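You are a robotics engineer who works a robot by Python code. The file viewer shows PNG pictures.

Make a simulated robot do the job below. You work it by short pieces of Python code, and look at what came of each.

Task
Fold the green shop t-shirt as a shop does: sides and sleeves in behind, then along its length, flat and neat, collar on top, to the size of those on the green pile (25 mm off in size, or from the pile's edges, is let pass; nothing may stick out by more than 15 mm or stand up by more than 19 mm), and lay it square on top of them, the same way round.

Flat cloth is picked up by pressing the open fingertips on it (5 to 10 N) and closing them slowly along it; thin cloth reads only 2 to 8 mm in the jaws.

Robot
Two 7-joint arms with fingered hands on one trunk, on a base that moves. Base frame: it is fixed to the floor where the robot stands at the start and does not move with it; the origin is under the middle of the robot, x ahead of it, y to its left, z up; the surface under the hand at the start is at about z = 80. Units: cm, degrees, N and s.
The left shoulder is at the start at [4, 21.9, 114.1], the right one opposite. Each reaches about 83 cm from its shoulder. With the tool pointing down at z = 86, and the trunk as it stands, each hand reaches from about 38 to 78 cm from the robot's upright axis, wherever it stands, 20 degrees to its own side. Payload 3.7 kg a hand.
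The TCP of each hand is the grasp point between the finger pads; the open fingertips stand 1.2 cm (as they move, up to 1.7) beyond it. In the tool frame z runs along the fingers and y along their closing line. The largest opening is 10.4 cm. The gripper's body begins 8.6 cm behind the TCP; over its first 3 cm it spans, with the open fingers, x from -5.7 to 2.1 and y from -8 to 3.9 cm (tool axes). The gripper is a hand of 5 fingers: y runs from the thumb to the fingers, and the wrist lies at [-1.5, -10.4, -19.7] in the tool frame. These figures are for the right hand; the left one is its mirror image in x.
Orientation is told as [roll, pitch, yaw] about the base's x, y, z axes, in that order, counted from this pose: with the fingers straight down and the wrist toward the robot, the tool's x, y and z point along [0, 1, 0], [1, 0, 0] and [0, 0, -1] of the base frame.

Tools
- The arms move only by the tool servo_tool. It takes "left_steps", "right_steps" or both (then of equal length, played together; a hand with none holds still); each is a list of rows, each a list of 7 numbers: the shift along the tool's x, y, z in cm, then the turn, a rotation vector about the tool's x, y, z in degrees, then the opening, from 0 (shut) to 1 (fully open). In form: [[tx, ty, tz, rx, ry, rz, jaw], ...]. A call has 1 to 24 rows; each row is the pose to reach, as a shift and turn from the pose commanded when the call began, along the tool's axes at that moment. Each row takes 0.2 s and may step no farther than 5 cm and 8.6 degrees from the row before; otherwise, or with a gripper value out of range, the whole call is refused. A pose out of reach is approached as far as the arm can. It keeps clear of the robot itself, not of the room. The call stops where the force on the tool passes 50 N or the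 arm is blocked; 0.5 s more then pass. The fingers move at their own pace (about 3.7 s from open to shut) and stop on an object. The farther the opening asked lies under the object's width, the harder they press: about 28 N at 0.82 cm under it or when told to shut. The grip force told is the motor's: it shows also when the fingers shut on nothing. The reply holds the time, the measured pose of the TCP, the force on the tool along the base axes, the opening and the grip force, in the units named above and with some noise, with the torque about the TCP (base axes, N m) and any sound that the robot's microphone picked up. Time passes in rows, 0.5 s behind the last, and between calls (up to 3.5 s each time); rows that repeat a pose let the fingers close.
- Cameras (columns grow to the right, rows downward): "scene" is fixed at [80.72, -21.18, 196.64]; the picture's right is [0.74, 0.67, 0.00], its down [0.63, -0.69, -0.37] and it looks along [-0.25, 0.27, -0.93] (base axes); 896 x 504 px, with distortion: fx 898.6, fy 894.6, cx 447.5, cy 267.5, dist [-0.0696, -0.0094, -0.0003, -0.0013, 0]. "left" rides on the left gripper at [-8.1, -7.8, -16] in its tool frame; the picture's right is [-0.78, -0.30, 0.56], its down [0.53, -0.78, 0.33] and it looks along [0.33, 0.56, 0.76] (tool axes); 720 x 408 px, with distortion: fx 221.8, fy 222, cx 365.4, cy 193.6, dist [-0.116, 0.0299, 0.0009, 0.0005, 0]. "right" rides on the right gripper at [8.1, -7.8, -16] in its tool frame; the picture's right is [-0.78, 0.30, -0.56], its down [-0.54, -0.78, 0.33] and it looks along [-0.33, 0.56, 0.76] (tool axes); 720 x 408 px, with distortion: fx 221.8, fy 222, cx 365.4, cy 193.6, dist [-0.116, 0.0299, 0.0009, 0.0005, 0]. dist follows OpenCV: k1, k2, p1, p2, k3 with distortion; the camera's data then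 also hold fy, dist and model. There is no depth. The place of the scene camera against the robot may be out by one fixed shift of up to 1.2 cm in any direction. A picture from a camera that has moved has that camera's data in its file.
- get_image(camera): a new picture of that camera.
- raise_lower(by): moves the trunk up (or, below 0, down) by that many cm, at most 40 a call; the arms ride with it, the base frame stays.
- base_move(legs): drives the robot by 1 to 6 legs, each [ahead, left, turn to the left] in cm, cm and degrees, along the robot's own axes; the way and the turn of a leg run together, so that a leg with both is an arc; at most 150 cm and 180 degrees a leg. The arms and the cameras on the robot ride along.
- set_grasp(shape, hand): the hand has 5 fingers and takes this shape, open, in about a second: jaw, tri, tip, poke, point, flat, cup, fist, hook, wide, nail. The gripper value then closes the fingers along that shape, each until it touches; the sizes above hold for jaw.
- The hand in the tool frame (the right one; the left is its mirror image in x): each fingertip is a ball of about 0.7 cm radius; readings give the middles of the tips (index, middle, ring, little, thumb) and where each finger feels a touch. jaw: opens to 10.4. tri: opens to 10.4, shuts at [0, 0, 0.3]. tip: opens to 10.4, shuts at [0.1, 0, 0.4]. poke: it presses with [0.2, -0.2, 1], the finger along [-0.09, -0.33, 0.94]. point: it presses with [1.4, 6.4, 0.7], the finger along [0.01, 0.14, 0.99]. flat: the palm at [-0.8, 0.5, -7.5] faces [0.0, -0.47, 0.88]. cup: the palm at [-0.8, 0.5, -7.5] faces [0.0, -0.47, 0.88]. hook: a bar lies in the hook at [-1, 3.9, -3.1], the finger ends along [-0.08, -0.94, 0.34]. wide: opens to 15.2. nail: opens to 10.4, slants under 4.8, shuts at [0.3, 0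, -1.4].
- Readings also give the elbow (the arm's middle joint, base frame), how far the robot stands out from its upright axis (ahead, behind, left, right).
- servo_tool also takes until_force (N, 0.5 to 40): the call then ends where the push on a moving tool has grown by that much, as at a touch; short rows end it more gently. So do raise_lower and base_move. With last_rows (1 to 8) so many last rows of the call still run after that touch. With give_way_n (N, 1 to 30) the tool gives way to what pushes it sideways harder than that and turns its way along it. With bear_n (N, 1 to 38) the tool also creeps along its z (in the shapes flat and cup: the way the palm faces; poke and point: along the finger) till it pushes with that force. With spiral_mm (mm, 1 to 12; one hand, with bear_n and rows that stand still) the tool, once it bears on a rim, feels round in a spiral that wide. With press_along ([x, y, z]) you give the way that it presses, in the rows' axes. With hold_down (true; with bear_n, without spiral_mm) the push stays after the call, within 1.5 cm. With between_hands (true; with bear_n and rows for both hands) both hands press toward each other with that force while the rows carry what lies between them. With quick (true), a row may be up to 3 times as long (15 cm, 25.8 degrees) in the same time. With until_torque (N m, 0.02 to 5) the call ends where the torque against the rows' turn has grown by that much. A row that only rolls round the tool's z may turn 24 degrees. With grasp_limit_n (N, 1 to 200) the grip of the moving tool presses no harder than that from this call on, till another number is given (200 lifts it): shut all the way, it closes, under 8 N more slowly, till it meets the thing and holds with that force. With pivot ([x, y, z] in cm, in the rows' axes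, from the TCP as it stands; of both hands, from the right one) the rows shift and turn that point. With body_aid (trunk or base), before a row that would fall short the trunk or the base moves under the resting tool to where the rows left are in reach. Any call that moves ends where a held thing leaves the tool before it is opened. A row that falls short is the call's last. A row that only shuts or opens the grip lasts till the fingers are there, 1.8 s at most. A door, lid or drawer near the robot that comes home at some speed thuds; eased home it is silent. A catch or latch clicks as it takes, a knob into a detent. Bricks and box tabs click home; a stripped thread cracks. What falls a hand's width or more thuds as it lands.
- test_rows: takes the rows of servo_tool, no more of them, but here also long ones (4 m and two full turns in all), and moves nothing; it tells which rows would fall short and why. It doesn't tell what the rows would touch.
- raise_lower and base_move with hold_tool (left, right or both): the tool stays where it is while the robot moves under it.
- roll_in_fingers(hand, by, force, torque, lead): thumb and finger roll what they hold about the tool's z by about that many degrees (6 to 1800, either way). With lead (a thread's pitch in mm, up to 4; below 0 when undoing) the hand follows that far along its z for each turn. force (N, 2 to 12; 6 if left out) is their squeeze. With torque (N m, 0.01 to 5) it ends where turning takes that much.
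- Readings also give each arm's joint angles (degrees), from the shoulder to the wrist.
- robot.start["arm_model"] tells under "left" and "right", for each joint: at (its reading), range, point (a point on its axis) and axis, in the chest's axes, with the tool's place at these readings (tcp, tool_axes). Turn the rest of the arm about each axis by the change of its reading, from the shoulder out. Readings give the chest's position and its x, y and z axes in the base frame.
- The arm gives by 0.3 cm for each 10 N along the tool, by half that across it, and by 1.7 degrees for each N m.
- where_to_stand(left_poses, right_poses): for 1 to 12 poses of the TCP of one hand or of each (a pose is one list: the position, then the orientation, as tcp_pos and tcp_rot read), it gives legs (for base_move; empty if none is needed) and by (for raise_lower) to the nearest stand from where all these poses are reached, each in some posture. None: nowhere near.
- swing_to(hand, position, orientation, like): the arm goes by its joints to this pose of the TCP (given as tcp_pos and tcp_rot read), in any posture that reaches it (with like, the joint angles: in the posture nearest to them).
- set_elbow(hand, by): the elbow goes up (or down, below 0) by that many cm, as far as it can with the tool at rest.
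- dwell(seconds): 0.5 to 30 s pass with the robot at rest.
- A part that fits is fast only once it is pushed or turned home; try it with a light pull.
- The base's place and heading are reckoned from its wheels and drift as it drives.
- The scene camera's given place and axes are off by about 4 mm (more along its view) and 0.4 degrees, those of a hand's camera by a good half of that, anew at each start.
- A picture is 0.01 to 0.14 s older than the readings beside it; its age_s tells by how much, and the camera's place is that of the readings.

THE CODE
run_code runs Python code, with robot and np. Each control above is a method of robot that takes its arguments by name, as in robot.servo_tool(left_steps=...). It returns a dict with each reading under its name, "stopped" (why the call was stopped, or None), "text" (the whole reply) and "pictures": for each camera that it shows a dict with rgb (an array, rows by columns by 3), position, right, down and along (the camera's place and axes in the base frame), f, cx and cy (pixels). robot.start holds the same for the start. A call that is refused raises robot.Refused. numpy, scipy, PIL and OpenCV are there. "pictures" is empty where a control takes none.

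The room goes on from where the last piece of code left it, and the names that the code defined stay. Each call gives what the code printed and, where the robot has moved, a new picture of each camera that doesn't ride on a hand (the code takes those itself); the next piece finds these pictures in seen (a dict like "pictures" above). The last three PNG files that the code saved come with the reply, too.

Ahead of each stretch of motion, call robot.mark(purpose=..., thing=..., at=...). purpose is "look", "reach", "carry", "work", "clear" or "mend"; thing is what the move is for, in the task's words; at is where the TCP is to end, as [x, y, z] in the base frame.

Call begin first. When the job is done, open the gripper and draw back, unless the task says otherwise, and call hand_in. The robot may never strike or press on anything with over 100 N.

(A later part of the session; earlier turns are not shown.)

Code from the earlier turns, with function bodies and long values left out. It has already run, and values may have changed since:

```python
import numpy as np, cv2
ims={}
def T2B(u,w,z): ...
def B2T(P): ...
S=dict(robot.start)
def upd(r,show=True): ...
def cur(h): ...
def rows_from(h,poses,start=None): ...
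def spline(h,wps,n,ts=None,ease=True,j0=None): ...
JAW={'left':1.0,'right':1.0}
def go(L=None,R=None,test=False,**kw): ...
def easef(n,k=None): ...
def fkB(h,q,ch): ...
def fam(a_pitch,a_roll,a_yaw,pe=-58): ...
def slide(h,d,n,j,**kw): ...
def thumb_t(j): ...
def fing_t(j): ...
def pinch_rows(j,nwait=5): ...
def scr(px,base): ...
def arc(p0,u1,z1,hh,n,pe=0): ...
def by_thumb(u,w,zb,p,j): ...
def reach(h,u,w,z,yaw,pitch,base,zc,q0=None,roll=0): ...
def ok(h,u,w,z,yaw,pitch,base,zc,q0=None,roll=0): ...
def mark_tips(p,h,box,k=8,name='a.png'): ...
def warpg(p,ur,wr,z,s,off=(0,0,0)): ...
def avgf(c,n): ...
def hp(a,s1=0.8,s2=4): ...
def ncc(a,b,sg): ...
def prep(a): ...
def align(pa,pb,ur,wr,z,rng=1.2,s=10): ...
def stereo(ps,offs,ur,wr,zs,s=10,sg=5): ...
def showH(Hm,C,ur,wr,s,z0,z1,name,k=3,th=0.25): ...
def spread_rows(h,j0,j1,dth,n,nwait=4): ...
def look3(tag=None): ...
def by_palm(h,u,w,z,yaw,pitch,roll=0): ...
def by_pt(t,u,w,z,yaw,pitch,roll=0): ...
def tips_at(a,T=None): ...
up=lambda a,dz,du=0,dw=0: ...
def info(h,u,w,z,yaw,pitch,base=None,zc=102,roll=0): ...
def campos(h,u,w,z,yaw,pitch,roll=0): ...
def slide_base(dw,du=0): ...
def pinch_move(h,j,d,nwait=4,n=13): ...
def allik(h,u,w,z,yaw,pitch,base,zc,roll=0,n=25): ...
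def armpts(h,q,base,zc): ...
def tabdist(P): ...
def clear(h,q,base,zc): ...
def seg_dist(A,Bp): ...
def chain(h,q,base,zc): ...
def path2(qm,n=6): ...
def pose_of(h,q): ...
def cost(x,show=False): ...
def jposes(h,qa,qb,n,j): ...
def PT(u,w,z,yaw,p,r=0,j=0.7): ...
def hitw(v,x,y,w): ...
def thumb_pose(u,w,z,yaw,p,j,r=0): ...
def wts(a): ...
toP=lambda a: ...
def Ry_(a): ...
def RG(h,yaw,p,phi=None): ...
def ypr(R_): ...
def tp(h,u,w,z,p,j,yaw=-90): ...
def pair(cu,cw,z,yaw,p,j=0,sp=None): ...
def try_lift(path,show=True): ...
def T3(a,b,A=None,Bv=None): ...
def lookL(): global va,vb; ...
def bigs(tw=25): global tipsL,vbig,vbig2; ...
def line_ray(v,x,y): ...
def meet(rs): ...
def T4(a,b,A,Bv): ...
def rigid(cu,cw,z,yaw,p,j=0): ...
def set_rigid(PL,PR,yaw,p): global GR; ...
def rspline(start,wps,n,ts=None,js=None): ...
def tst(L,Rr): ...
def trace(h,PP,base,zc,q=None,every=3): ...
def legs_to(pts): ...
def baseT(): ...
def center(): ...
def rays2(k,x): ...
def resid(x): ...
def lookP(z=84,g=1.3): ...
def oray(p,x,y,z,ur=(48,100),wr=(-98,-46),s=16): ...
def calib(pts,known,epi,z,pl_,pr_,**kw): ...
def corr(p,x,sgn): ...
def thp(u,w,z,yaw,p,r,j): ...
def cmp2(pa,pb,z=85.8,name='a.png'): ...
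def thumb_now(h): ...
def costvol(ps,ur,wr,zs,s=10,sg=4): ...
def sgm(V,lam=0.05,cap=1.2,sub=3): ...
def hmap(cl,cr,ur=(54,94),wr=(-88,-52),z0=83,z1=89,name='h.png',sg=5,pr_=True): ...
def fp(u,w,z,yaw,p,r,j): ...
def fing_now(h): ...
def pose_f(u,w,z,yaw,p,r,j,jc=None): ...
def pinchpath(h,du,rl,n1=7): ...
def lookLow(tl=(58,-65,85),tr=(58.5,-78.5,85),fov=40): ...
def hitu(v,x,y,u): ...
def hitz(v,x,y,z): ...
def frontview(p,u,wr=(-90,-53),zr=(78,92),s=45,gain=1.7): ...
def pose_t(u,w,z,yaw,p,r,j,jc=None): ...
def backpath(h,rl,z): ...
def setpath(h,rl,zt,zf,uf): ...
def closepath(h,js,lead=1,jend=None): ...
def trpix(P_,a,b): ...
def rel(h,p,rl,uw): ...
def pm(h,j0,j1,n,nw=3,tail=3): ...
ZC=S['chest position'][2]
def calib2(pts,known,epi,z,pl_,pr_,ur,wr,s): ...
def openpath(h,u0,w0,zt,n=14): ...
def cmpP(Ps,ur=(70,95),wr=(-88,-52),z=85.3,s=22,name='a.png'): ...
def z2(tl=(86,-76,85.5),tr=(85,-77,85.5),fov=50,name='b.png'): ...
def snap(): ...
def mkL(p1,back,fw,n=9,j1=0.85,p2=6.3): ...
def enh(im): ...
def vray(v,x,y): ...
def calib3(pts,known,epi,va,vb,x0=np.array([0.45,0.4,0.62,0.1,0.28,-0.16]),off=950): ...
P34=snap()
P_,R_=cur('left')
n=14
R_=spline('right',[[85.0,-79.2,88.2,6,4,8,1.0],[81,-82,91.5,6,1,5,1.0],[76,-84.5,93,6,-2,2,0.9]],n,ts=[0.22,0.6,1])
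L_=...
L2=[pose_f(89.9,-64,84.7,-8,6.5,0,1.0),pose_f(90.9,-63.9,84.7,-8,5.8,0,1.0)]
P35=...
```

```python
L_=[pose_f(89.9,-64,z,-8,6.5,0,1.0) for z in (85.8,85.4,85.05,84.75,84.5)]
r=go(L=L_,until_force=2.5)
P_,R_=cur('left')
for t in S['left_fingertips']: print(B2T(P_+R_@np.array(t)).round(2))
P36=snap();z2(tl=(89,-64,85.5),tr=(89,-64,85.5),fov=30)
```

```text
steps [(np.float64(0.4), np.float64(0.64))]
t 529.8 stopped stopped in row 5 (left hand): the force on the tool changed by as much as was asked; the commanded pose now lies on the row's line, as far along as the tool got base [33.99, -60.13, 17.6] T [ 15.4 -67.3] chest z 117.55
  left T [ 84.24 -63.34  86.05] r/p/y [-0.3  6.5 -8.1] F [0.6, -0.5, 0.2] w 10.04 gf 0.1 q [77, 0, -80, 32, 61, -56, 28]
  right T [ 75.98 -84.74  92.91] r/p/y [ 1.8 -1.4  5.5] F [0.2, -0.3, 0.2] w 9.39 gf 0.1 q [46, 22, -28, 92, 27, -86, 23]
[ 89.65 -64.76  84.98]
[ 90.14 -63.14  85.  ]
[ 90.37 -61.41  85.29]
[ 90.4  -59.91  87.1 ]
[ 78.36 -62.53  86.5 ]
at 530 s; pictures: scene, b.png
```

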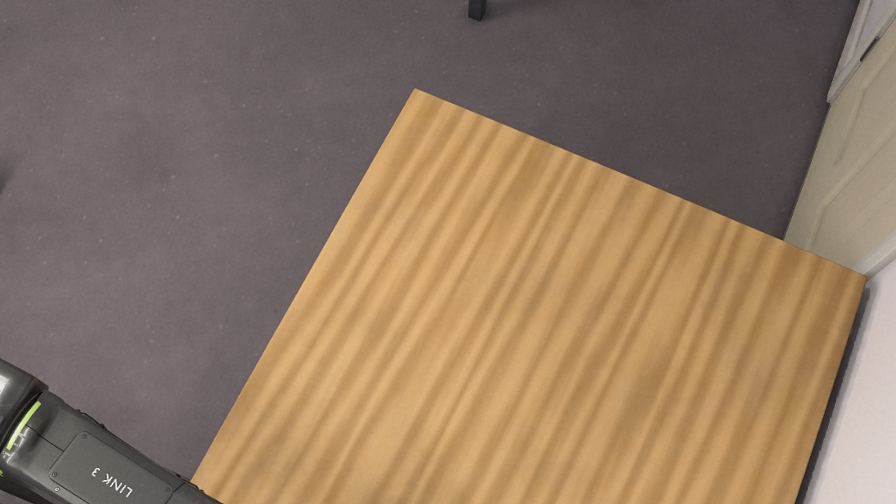

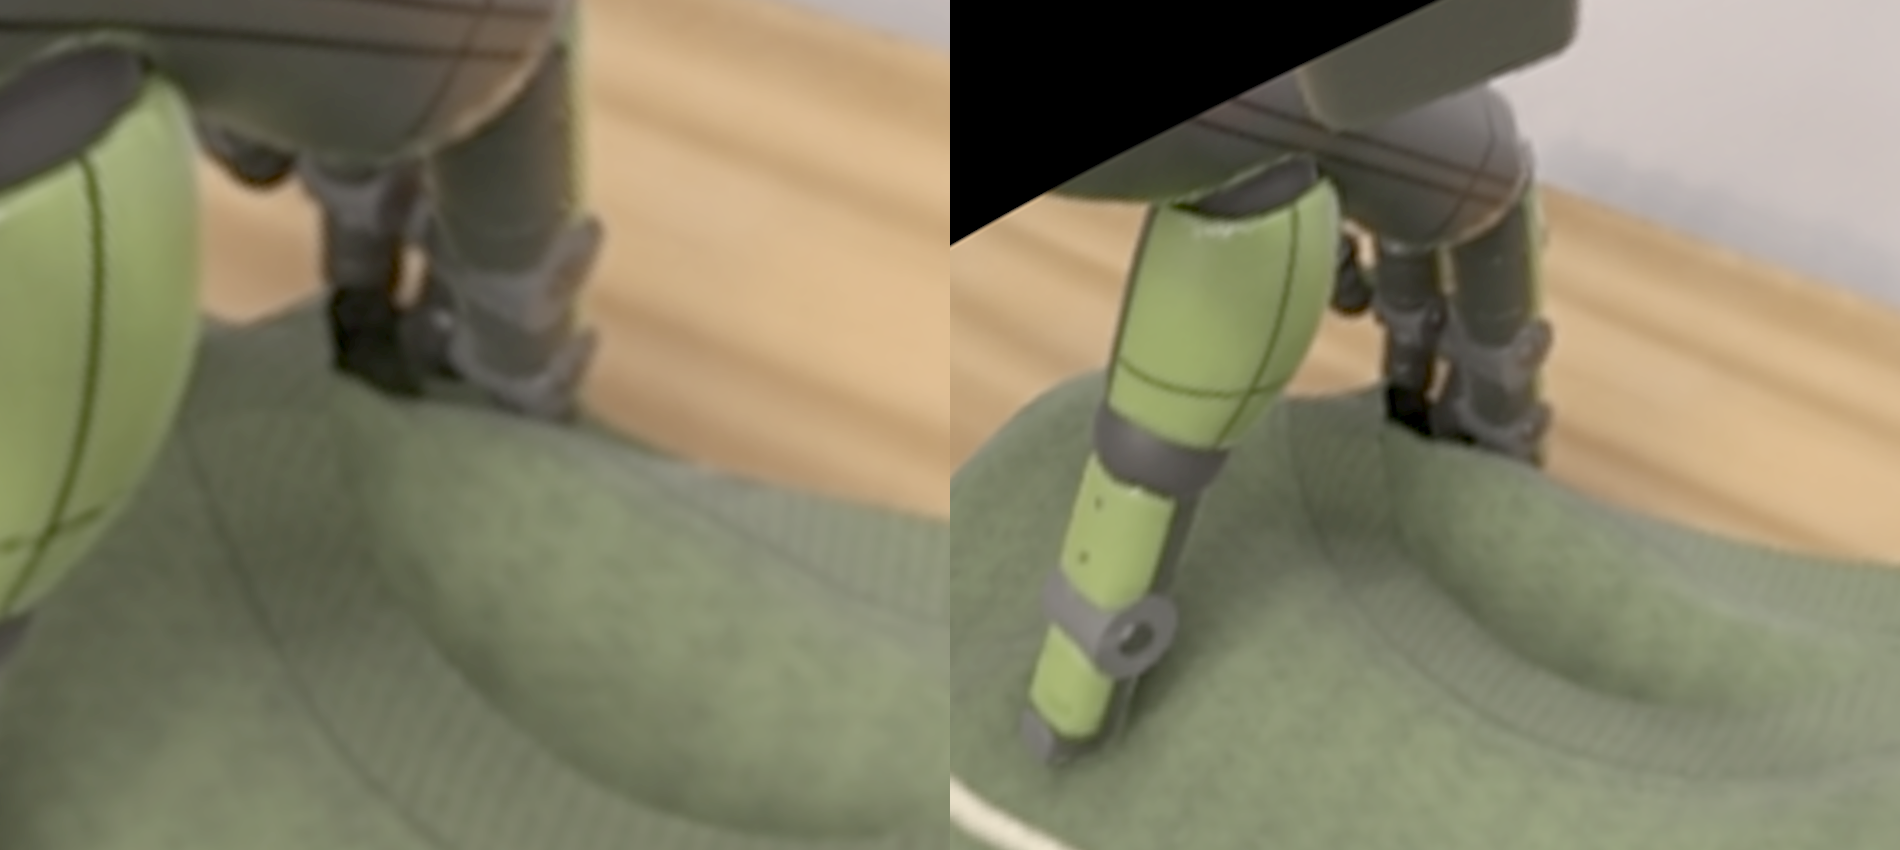

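```python
f0=fing_now('left');print(f0)
L_=[pose_f(f0[0],f0[1],f0[2]-0.05,-8,6.5,0,1.0)]*3+[pose_f(f0[0]+1.3*x,f0[1]+0.25*x,f0[2]-0.05,-8,6.5-1.3*x,0,1.0) for x in easef(6)]
go(L=L_,test=True)
r=go(L=L_,bear_n=3)
P_,R_=cur('left')
for t in S['left_fingertips']: print(B2T(P_+R_@np.array(t)).round(2))
P37=snap();z2(tl=(89,-64,85.5),tr=(89,-64,85.5),fov=30)
```

```text
[ 89.94595679 -64.14974743  84.99033791]
steps [(np.float64(0.31), np.float64(0.31))]
every row is in reach
left fingertips at the last pose, as now bent (base frame): [[105.5, -35.8, 84.9], [105.5, -34.1, 84.9], [105.3, -32.4, 85.2], [104.8, -31.1, 87.0], [94.1, -37.0, 86.2]]
steps [(np.float64(0.31), np.float64(0.31))]
t 531.9 stopped None base [33.99, -60.13, 17.6] T [ 15.4 -67.3] chest z 117.57
  left T [ 85.53 -63.06  85.73] r/p/y [ 0.2  5.1 -8.1] F [-1.3, -1.2, 3.5] w 9.8 gf 0.1 q [77, -4, -79, 22, 62, -52, 22]
  right T [ 75.93 -84.75  92.93] r/p/y [ 1.8 -1.5  5.5] F [0.0, -0.4, 0.1] w 9.39 gf 0.1 q [46, 22, -28, 91, 27, -86, 23]
[ 91.   -64.53  84.95]
[ 91.31 -62.83  84.81]
[ 91.68 -61.14  85.14]
[ 91.66 -59.65  86.95]
[ 79.56 -62.32  86.09]
at 532 s; pictures: scene, b.png
```

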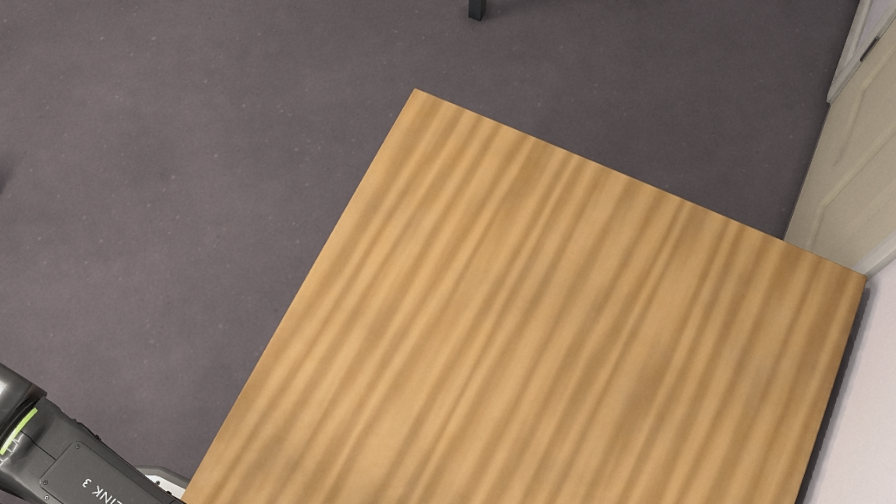

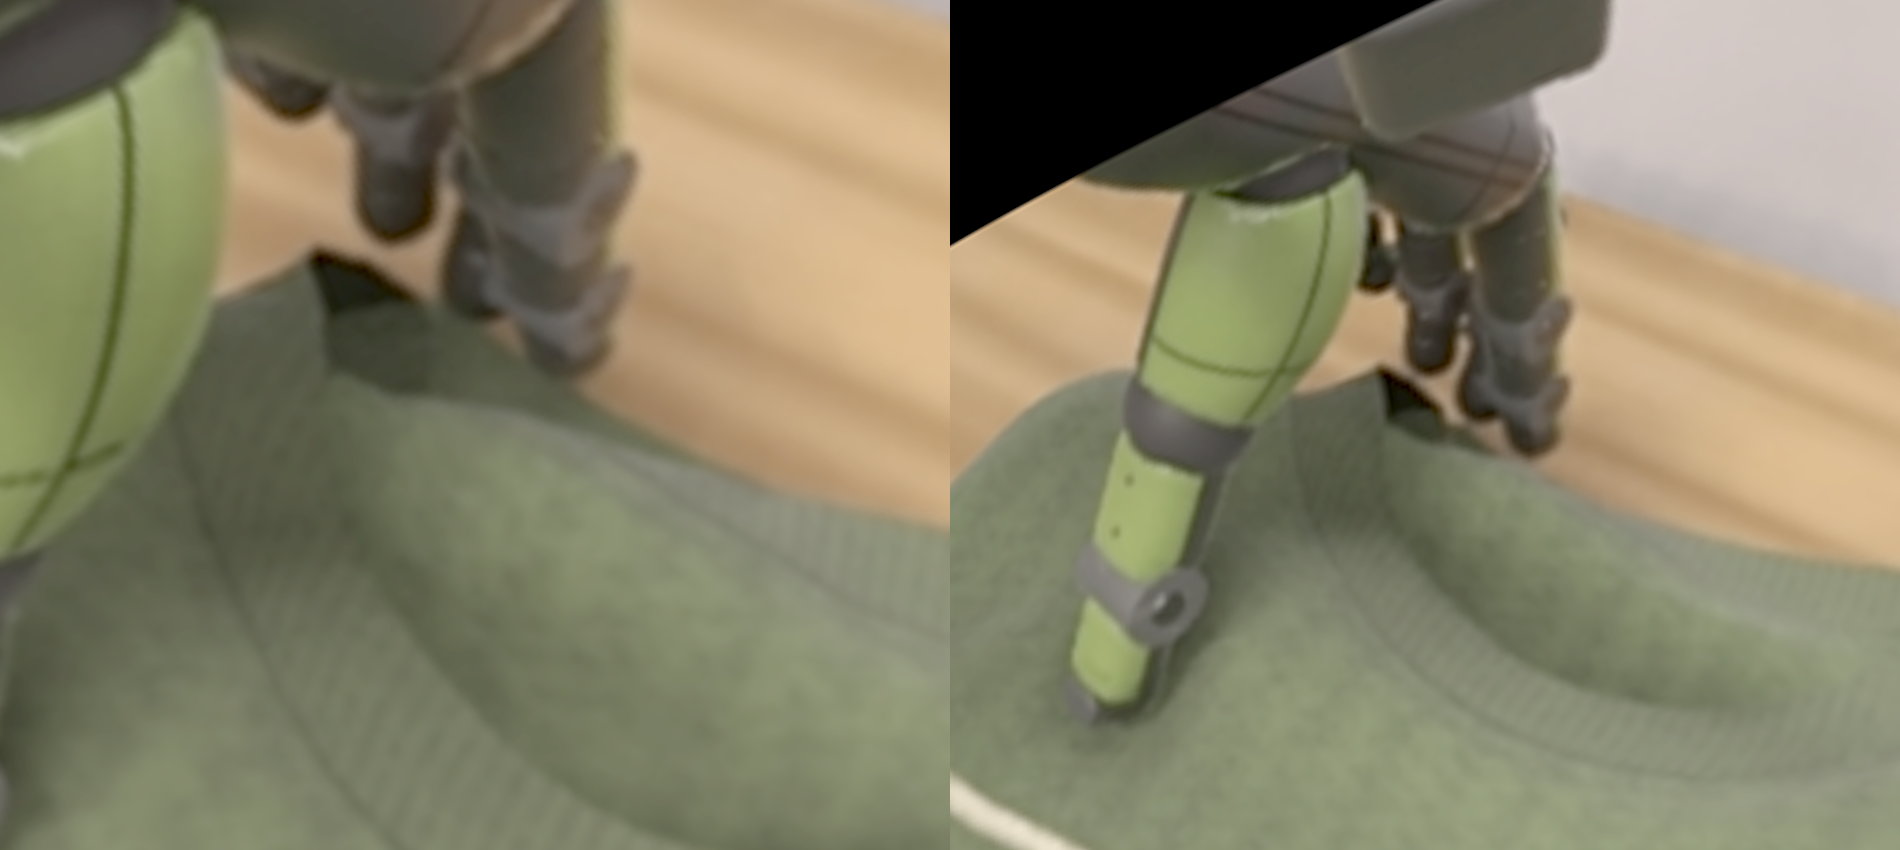

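```python
robot.mark(purpose='mend',thing='collar band of the green t-shirt, smoothed flat',at=[*map(float,T2B(84.5,-63.3,86.2))])
L_=spline('left',[fp(90.7,-64.0,85.45,-8,6.5,0,1.0),fp(89.3,-64.1,85.5,-8,9,0,1.0),fp(88.0,-64.2,85.5,-8,10,0,1.0)],8,ts=[0.25,0.62,1])
L2=[pose_f(88.3,-64.2,84.8,-8,10,0,1.0),pose_f(90.3,-64,84.7,-8,8.5,0,1.0)]
print(robot.test_rows(left_steps=rows_from('left',L_+L2))['text'][:200])
r=go(L=L_)
P38=snap();z2(tl=(88.5,-64,85.5),tr=(88.5,-64,85.5),fov=30)
```

```text
every row is in reach
left fingertips at the last pose, as now bent (base frame): [[104.7, -36.2, 84.7], [104.5, -34.6, 84.6], [104.4, -32.8, 84.8], [104.0, -31.4, 86.7], [93.2, -37.4, 86.5]]
steps [(np.float64(0.7), np.float64(1.35))]
t 533.7 stopped None base [33.99, -60.13, 17.6] T [ 15.4 -67.3] chest z 117.56
  left T [ 82.28 -63.37  86.78] r/p/y [ 0.1 10.1 -8.1] F [0.5, -0.4, -0.3] w 9.8 gf 0.0 q [77, 2, -79, 38, 60, -62, 30]
  right T [ 75.97 -84.74  92.91] r/p/y [ 1.8 -1.4  5.5] F [0.1, -0.2, 0.3] w 9.39 gf 0.0 q [46, 22, -28, 92, 27, -86, 23]
at 534 s; pictures: scene, b.png
```

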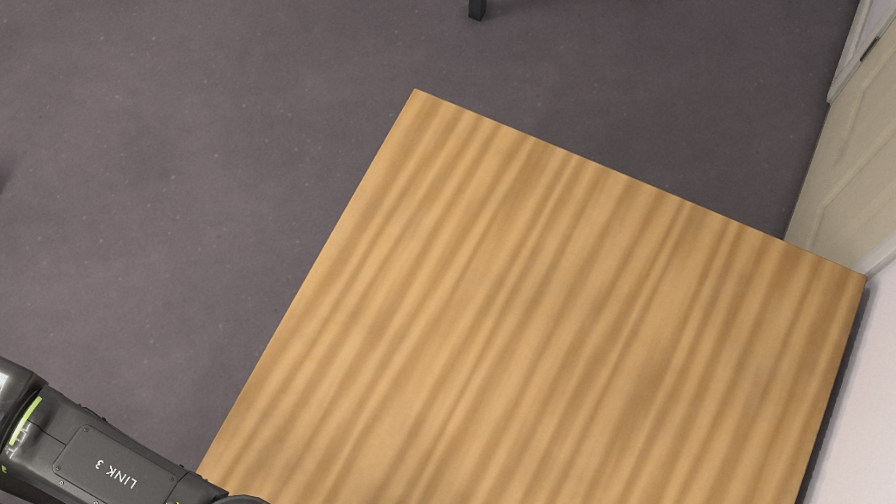

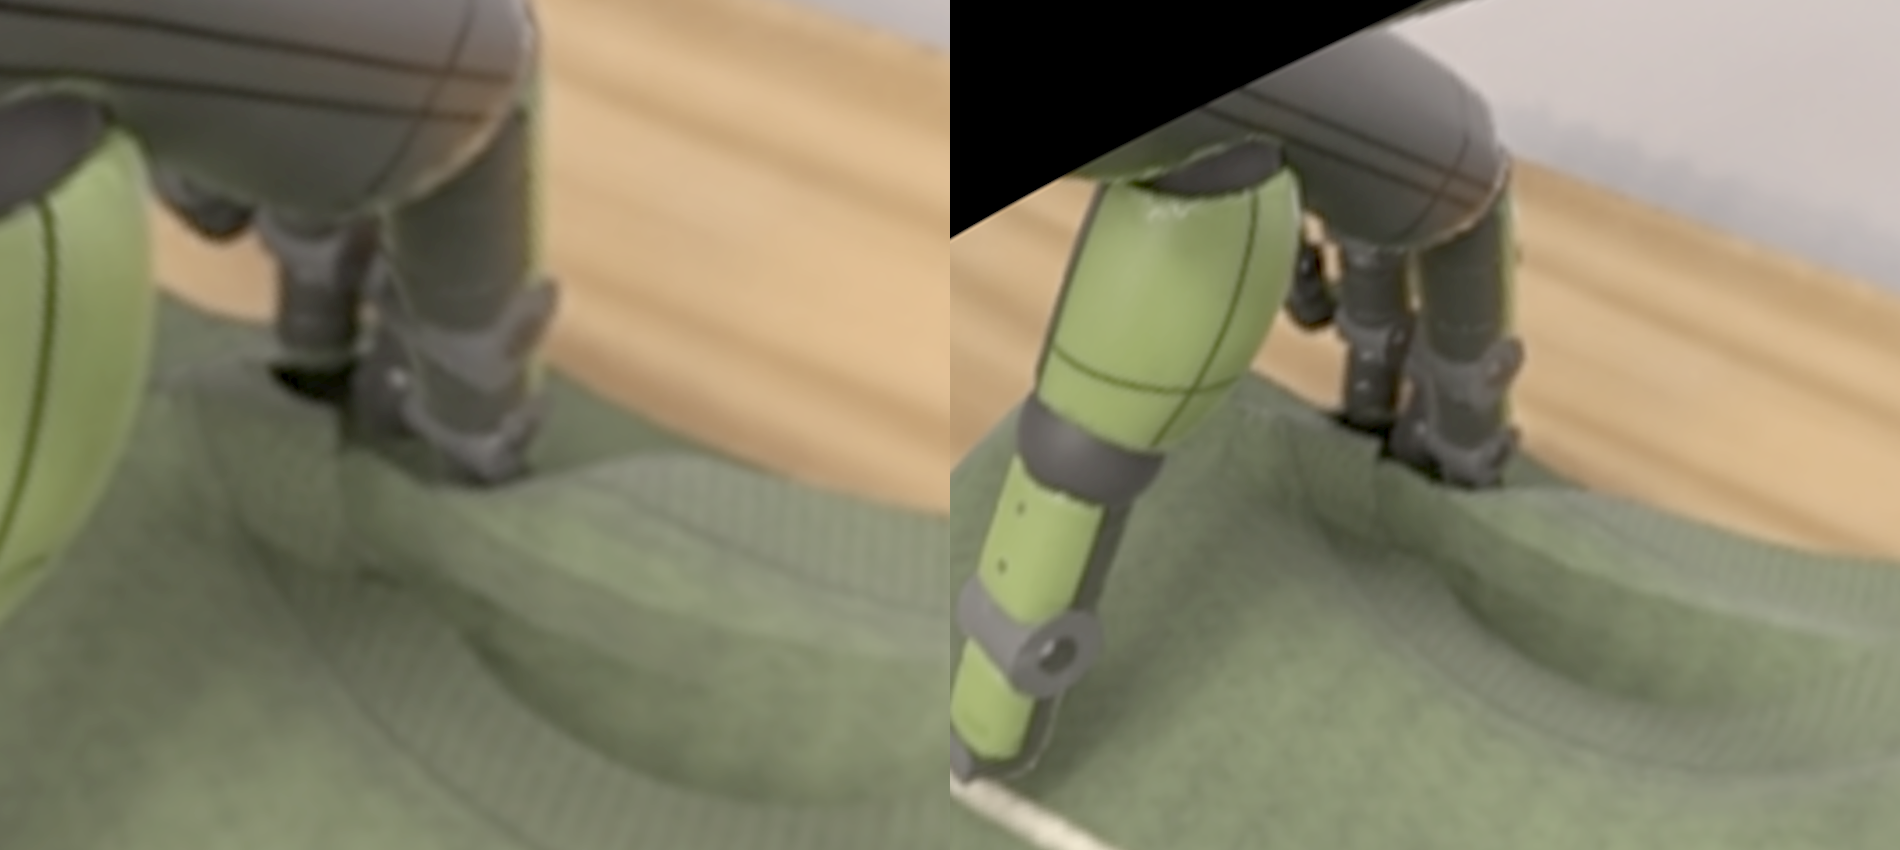

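```python
L_=[pose_f(87.9,-64.2,z,-8,10,0,1.0) for z in (85.2,84.9,84.65,84.4,84.2)]
r=go(L=L_,until_force=2.5)
P_,R_=cur('left')
for t in S['left_fingertips']: print(B2T(P_+R_@np.array(t)).round(2))
P39=snap();z2(tl=(88.5,-64,85.5),tr=(88.5,-64,85.5),fov=30)
```

```text
steps [(np.float64(0.3), np.float64(0.18))]
t 535.0 stopped stopped in row 4 (left hand): the force on the tool changed by as much as was asked; the commanded pose now lies on the row's line, as far along as the tool got base [33.99, -60.13, 17.6] T [ 15.4 -67.3] chest z 117.56
  left T [ 82.35 -63.39  86.44] r/p/y [-0.3  9.7 -8.2] F [0.2, -0.9, 1.1] w 9.8 gf 0.0 q [76, 2, -79, 38, 60, -61, 30]
  right T [ 75.97 -84.73  92.91] r/p/y [ 1.8 -1.5  5.5] F [0.1, -0.2, 0.1] w 9.39 gf 0.1 q [46, 22, -28, 92, 27, -86, 23]
[ 87.74 -64.85  85.22]
[ 88.23 -63.13  85.  ]
[ 88.44 -61.47  85.36]
[ 88.57 -59.98  87.17]
[ 76.57 -62.63  87.2 ]
at 535 s; pictures: scene, b.png
```

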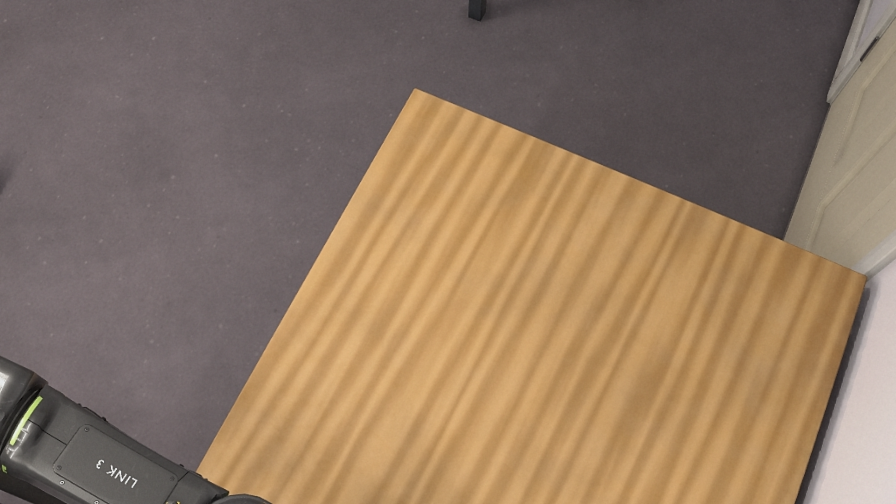

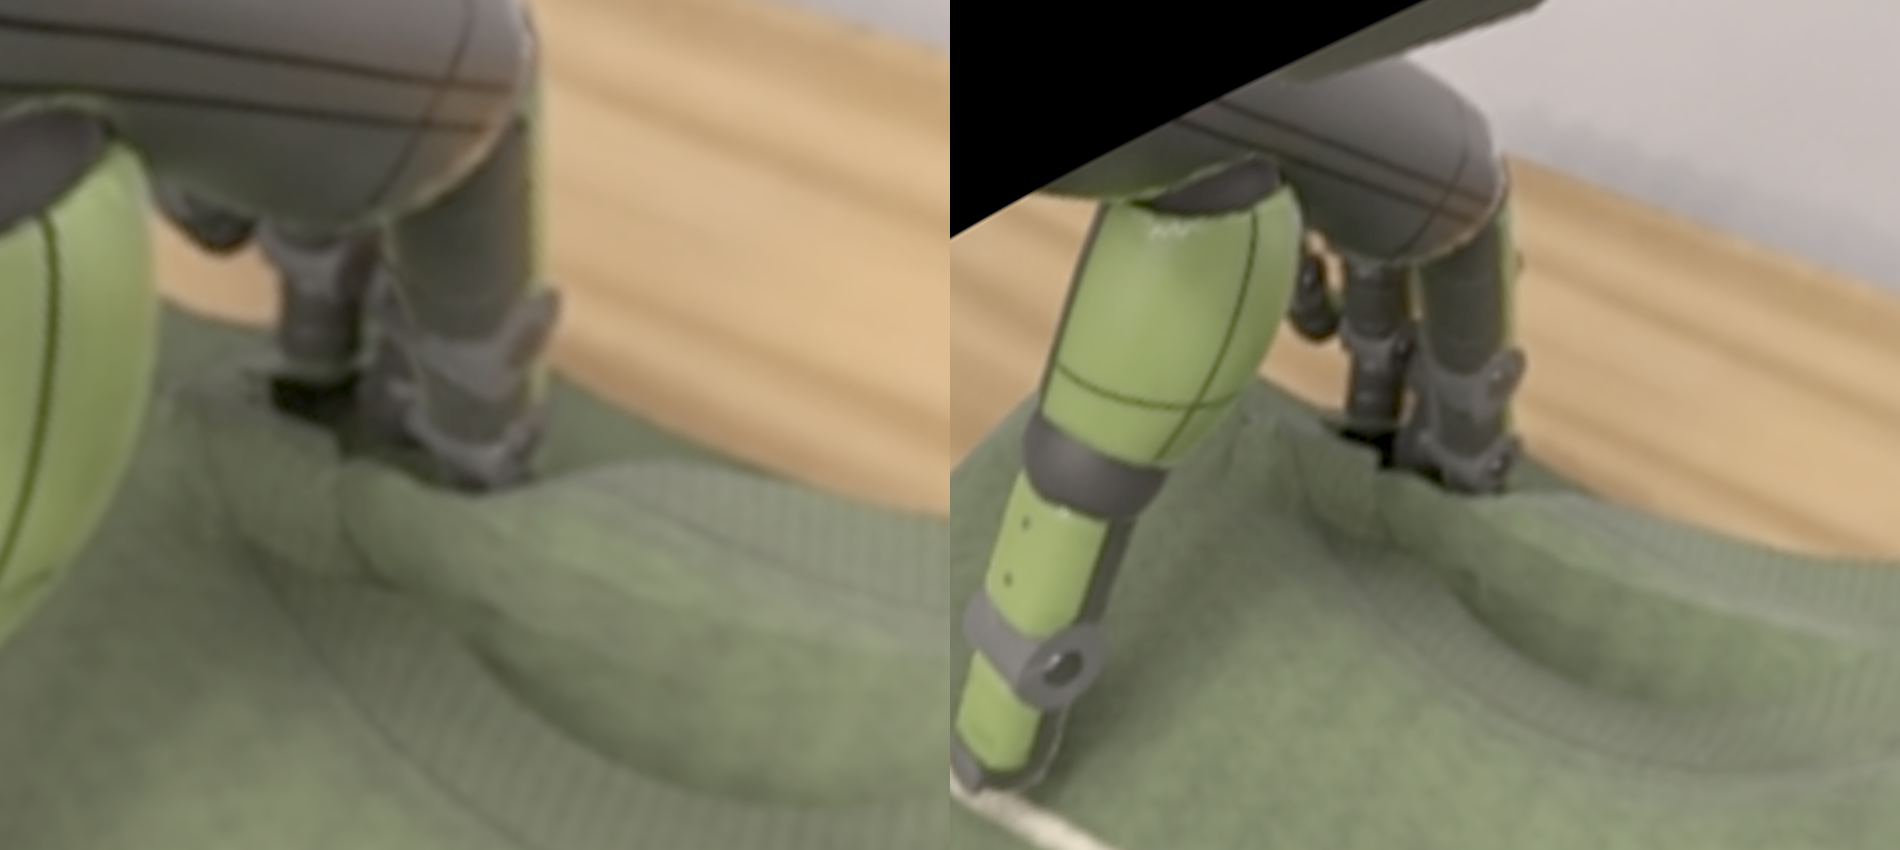

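```python
f0=fing_now('left');print(f0)
L_=[pose_f(f0[0],f0[1],f0[2]-0.05,-8,9.8,0,1.0)]*2+[pose_f(f0[0]+2.7*x,f0[1]+0.3*x,f0[2]-0.05,-8,9.8-2.0*x,0,1.0) for x in easef(10)]
go(L=L_,test=True)
r=go(L=L_,bear_n=3)
P_,R_=cur('left')
for t in S['left_fingertips']: print(B2T(P_+R_@np.array(t)).round(2))
P40=snap();z2(tl=(89,-64,85.5),tr=(89,-64,85.5),fov=30);cmpP([P35,P40],ur=(70,95),wr=(-90,-52))
```

```text
[ 87.99312515 -64.20401956  85.06006115]
steps [(np.float64(0.38), np.float64(0.35))]
every row is in reach
left fingertips at the last pose, as now bent (base frame): [[105.1, -36.0, 85.0], [105.0, -34.3, 84.9], [104.8, -32.6, 85.2], [104.3, -31.2, 87.1], [93.6, -37.2, 86.8]]
steps [(np.float64(0.38), np.float64(0.35))]
t 537.7 stopped None base [33.99, -60.13, 17.6] T [ 15.4 -67.3] chest z 117.55
  left T [ 85.08 -63.22  86.34] r/p/y [ 0.2  7.9 -7.8] F [-1.4, -1.0, 3.0] w 9.8 gf 0.1 q [78, -8, -76, 15, 63, -55, 18]
  right T [ 75.93 -84.75  92.93] r/p/y [ 1.8 -1.5  5.5] F [0.2, -0.2, 0.4] w 9.39 gf 0.1 q [46, 22, -28, 91, 27, -86, 23]
[ 90.52 -64.65  85.29]
[ 91.19 -62.91  85.07]
[ 91.19 -61.26  85.47]
[ 91.23 -59.83  87.41]
[ 79.27 -62.5   86.92]
at 538 s; pictures: scene, b.png, a.png
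```

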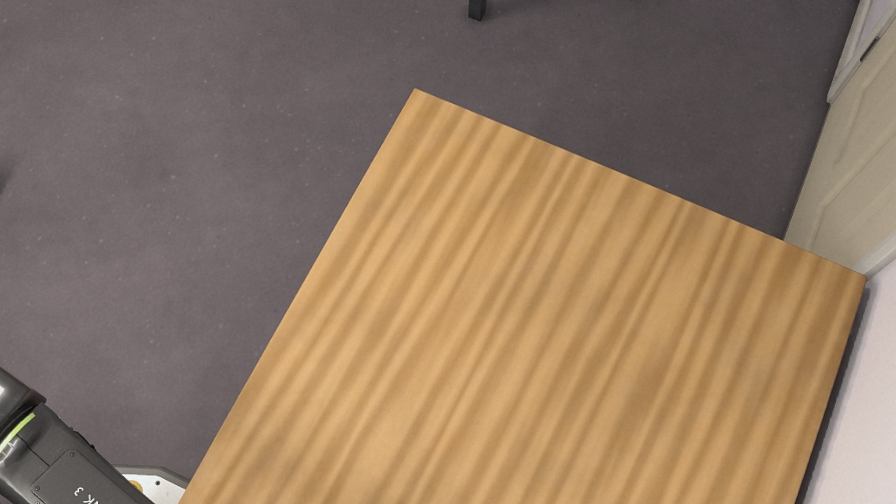

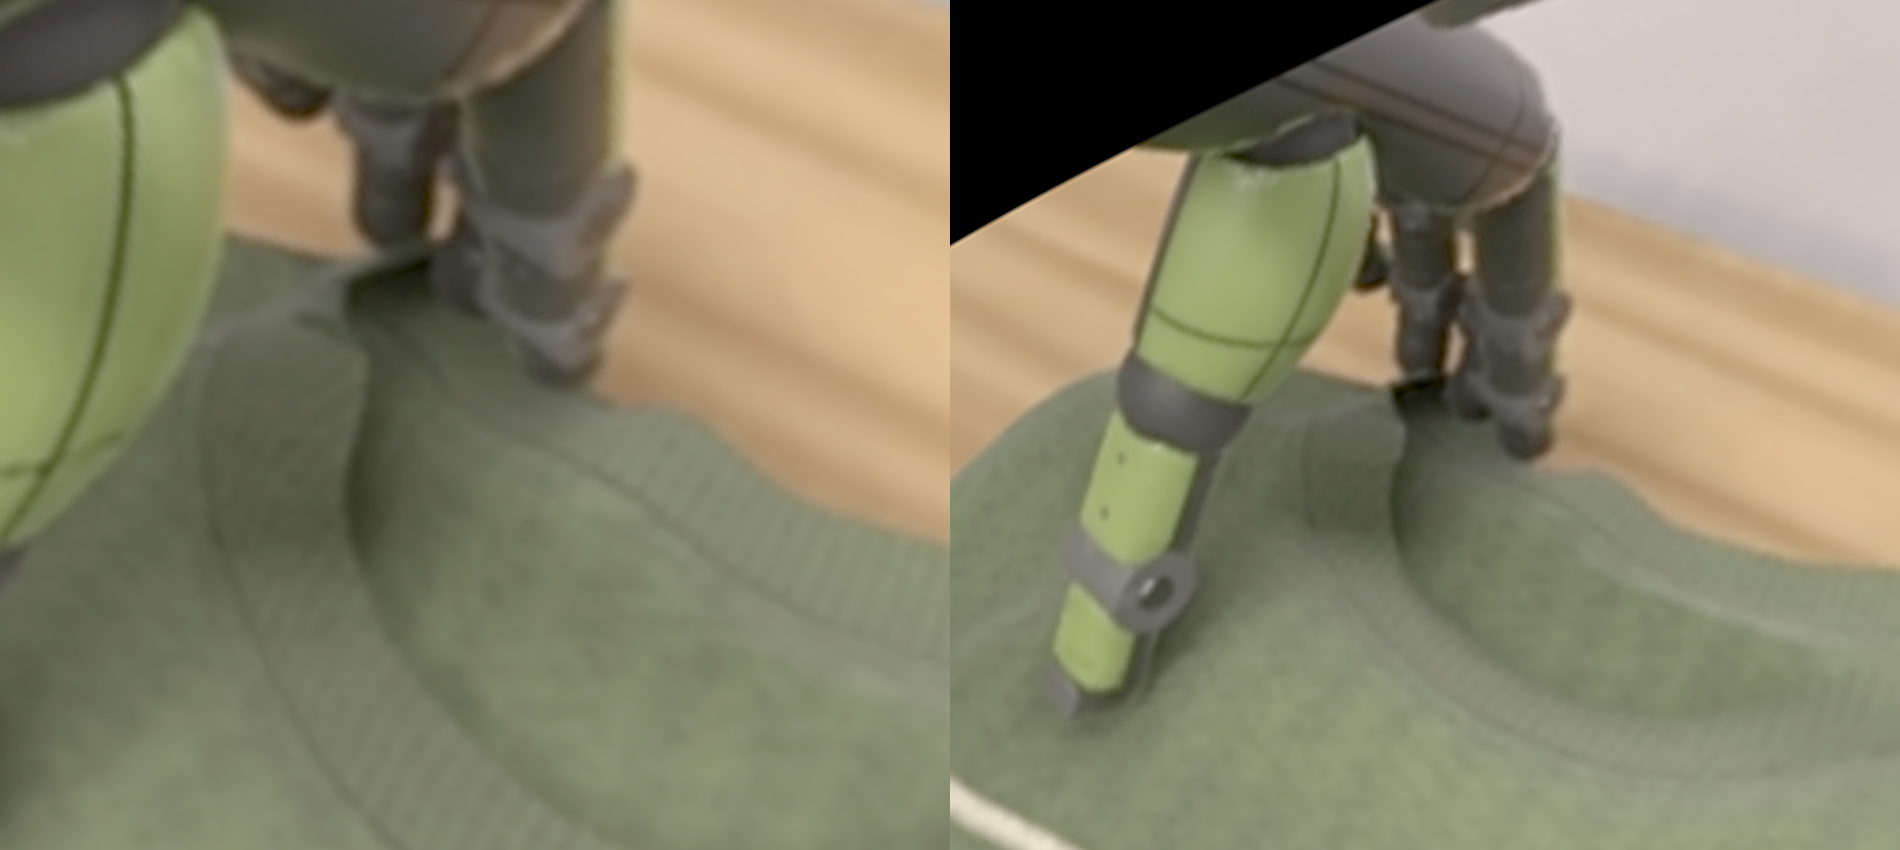

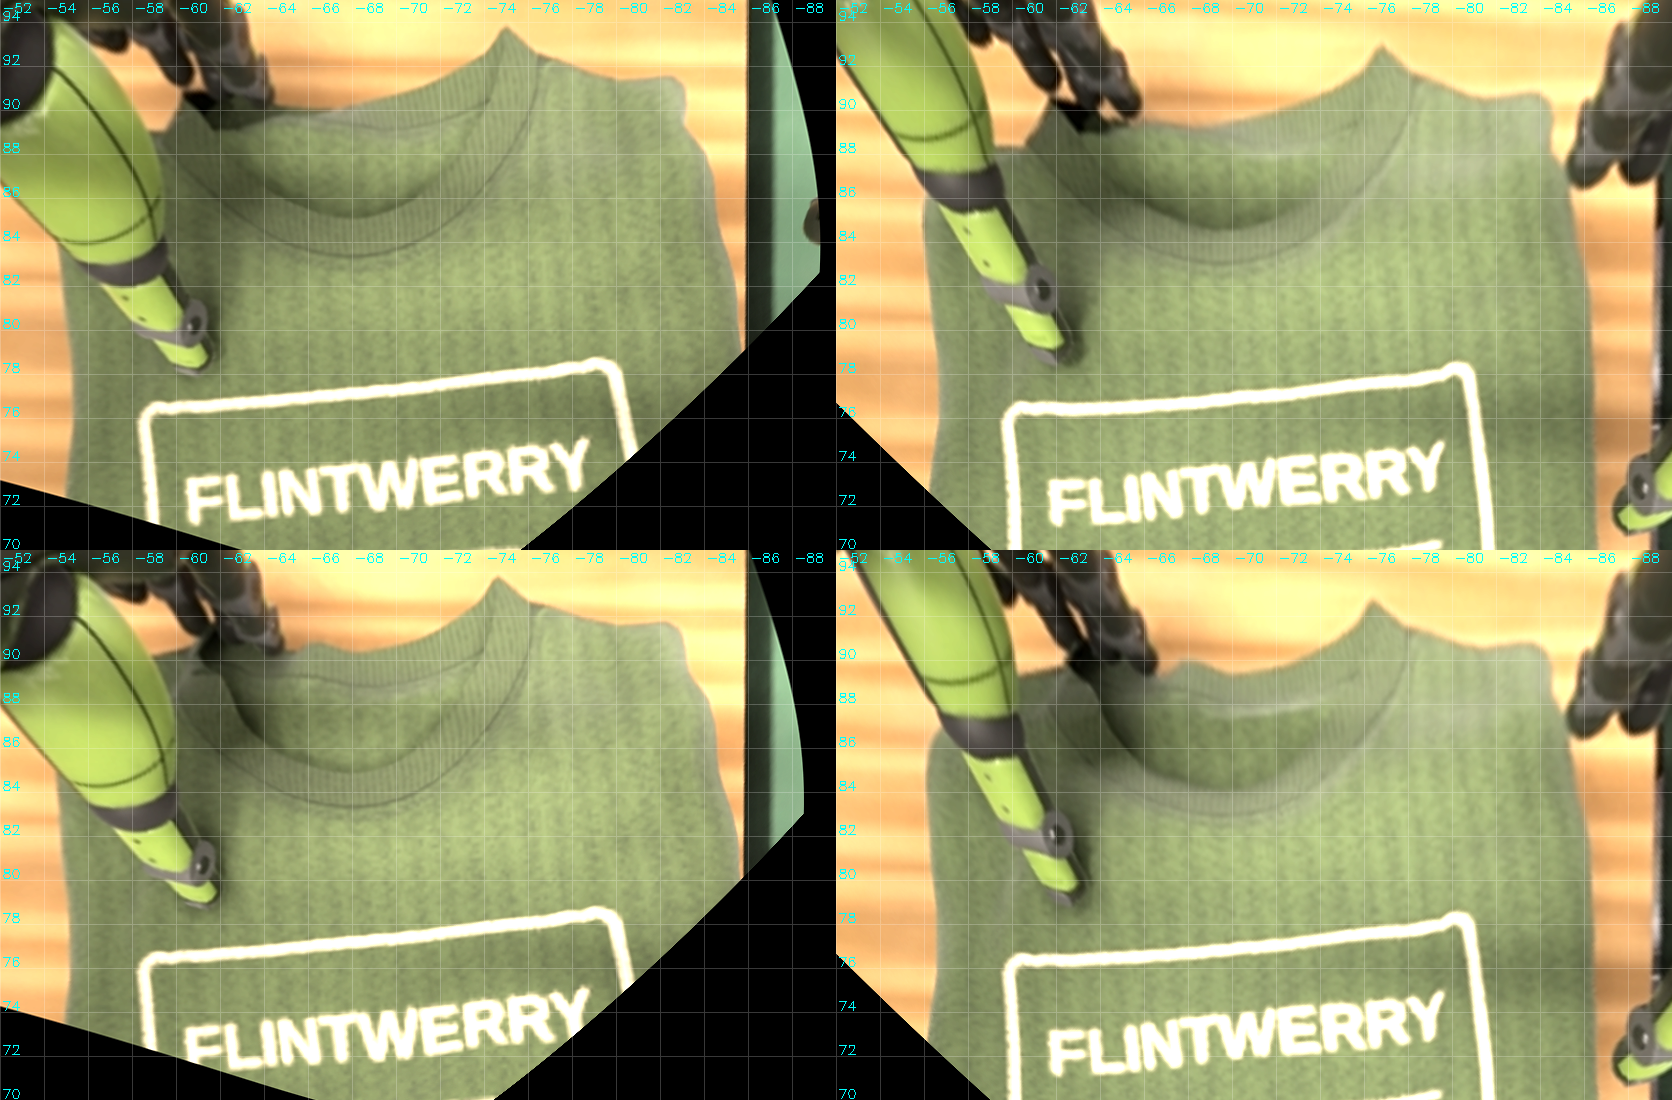

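```python
r=upd(robot.servo_tool(left_steps=slide('left',(0.1,1.0,0),5,1.0),bear_n=3))
f0=fing_now('left');n=20
L_=spline('left',[fp(f0[0]-0.1,f0[1]+0.1,87.3,-7.5,7,0,1.0),[80,-61,91.5,-2,2,0,0.85],[69,-58.5,95,4,-3,0,0.55],[61,-57.5,96,6,-5,0,0.4]],n,ts=[0.14,0.38,0.72,1])
R_=spline('right',[[70,-85.5,95,6,-4,0,0.65],[63.5,-86,96,6,-5,0,0.4]],n,ts=[0.5,1])
if tst(L_,R_):
    robot.mark(purpose='reach',thing='fold end of the green t-shirt, to press it flat',at=[*map(float,L_[-1][0])])
    r=go(L_,R_)
    lookP(85);P41=dict(ims)
```

```text
t 539.2 stopped None base [33.99, -60.14, 17.6] T [ 15.4 -67.3] chest z 117.57
  left T [ 85.26 -62.33  86.31] r/p/y [ 0.1  7.8 -8.1] F [1.0, -1.9, 2.7] w 9.8 gf 0.0 q [78, -6, -76, 18, 63, -55, 18]
  right T [ 75.97 -84.77  92.9 ] r/p/y [ 1.8 -1.4  5.5] F [0.0, -0.3, 0.4] w 9.39 gf 0.1 q [46, 22, -28, 91, 27, -86, 23]
['every row is in reach']
steps [(np.float64(2.18), np.float64(2.21)), (np.float64(0.79), np.float64(0.48))]
t 544.3 stopped None base [33.99, -60.13, 17.6] T [ 15.4 -67.3] chest z 117.46
  left T [ 60.79 -57.39  95.99] r/p/y [ 0.1 -4.5  6.1] F [0.4, -0.6, -0.4] w 4.21 gf 0.0 q [77, 36, -81, 125, 40, -98, 88]
  right T [ 63.48 -85.88  95.94] r/p/y [ 0.1 -4.9  6. ] F [0.2, -0.3, 0.1] w 4.08 gf 0.0 q [33, 31, -22, 125, 28, -100, 32]
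at 544 s; pictures: scene, a.png, left.png, right.png
```

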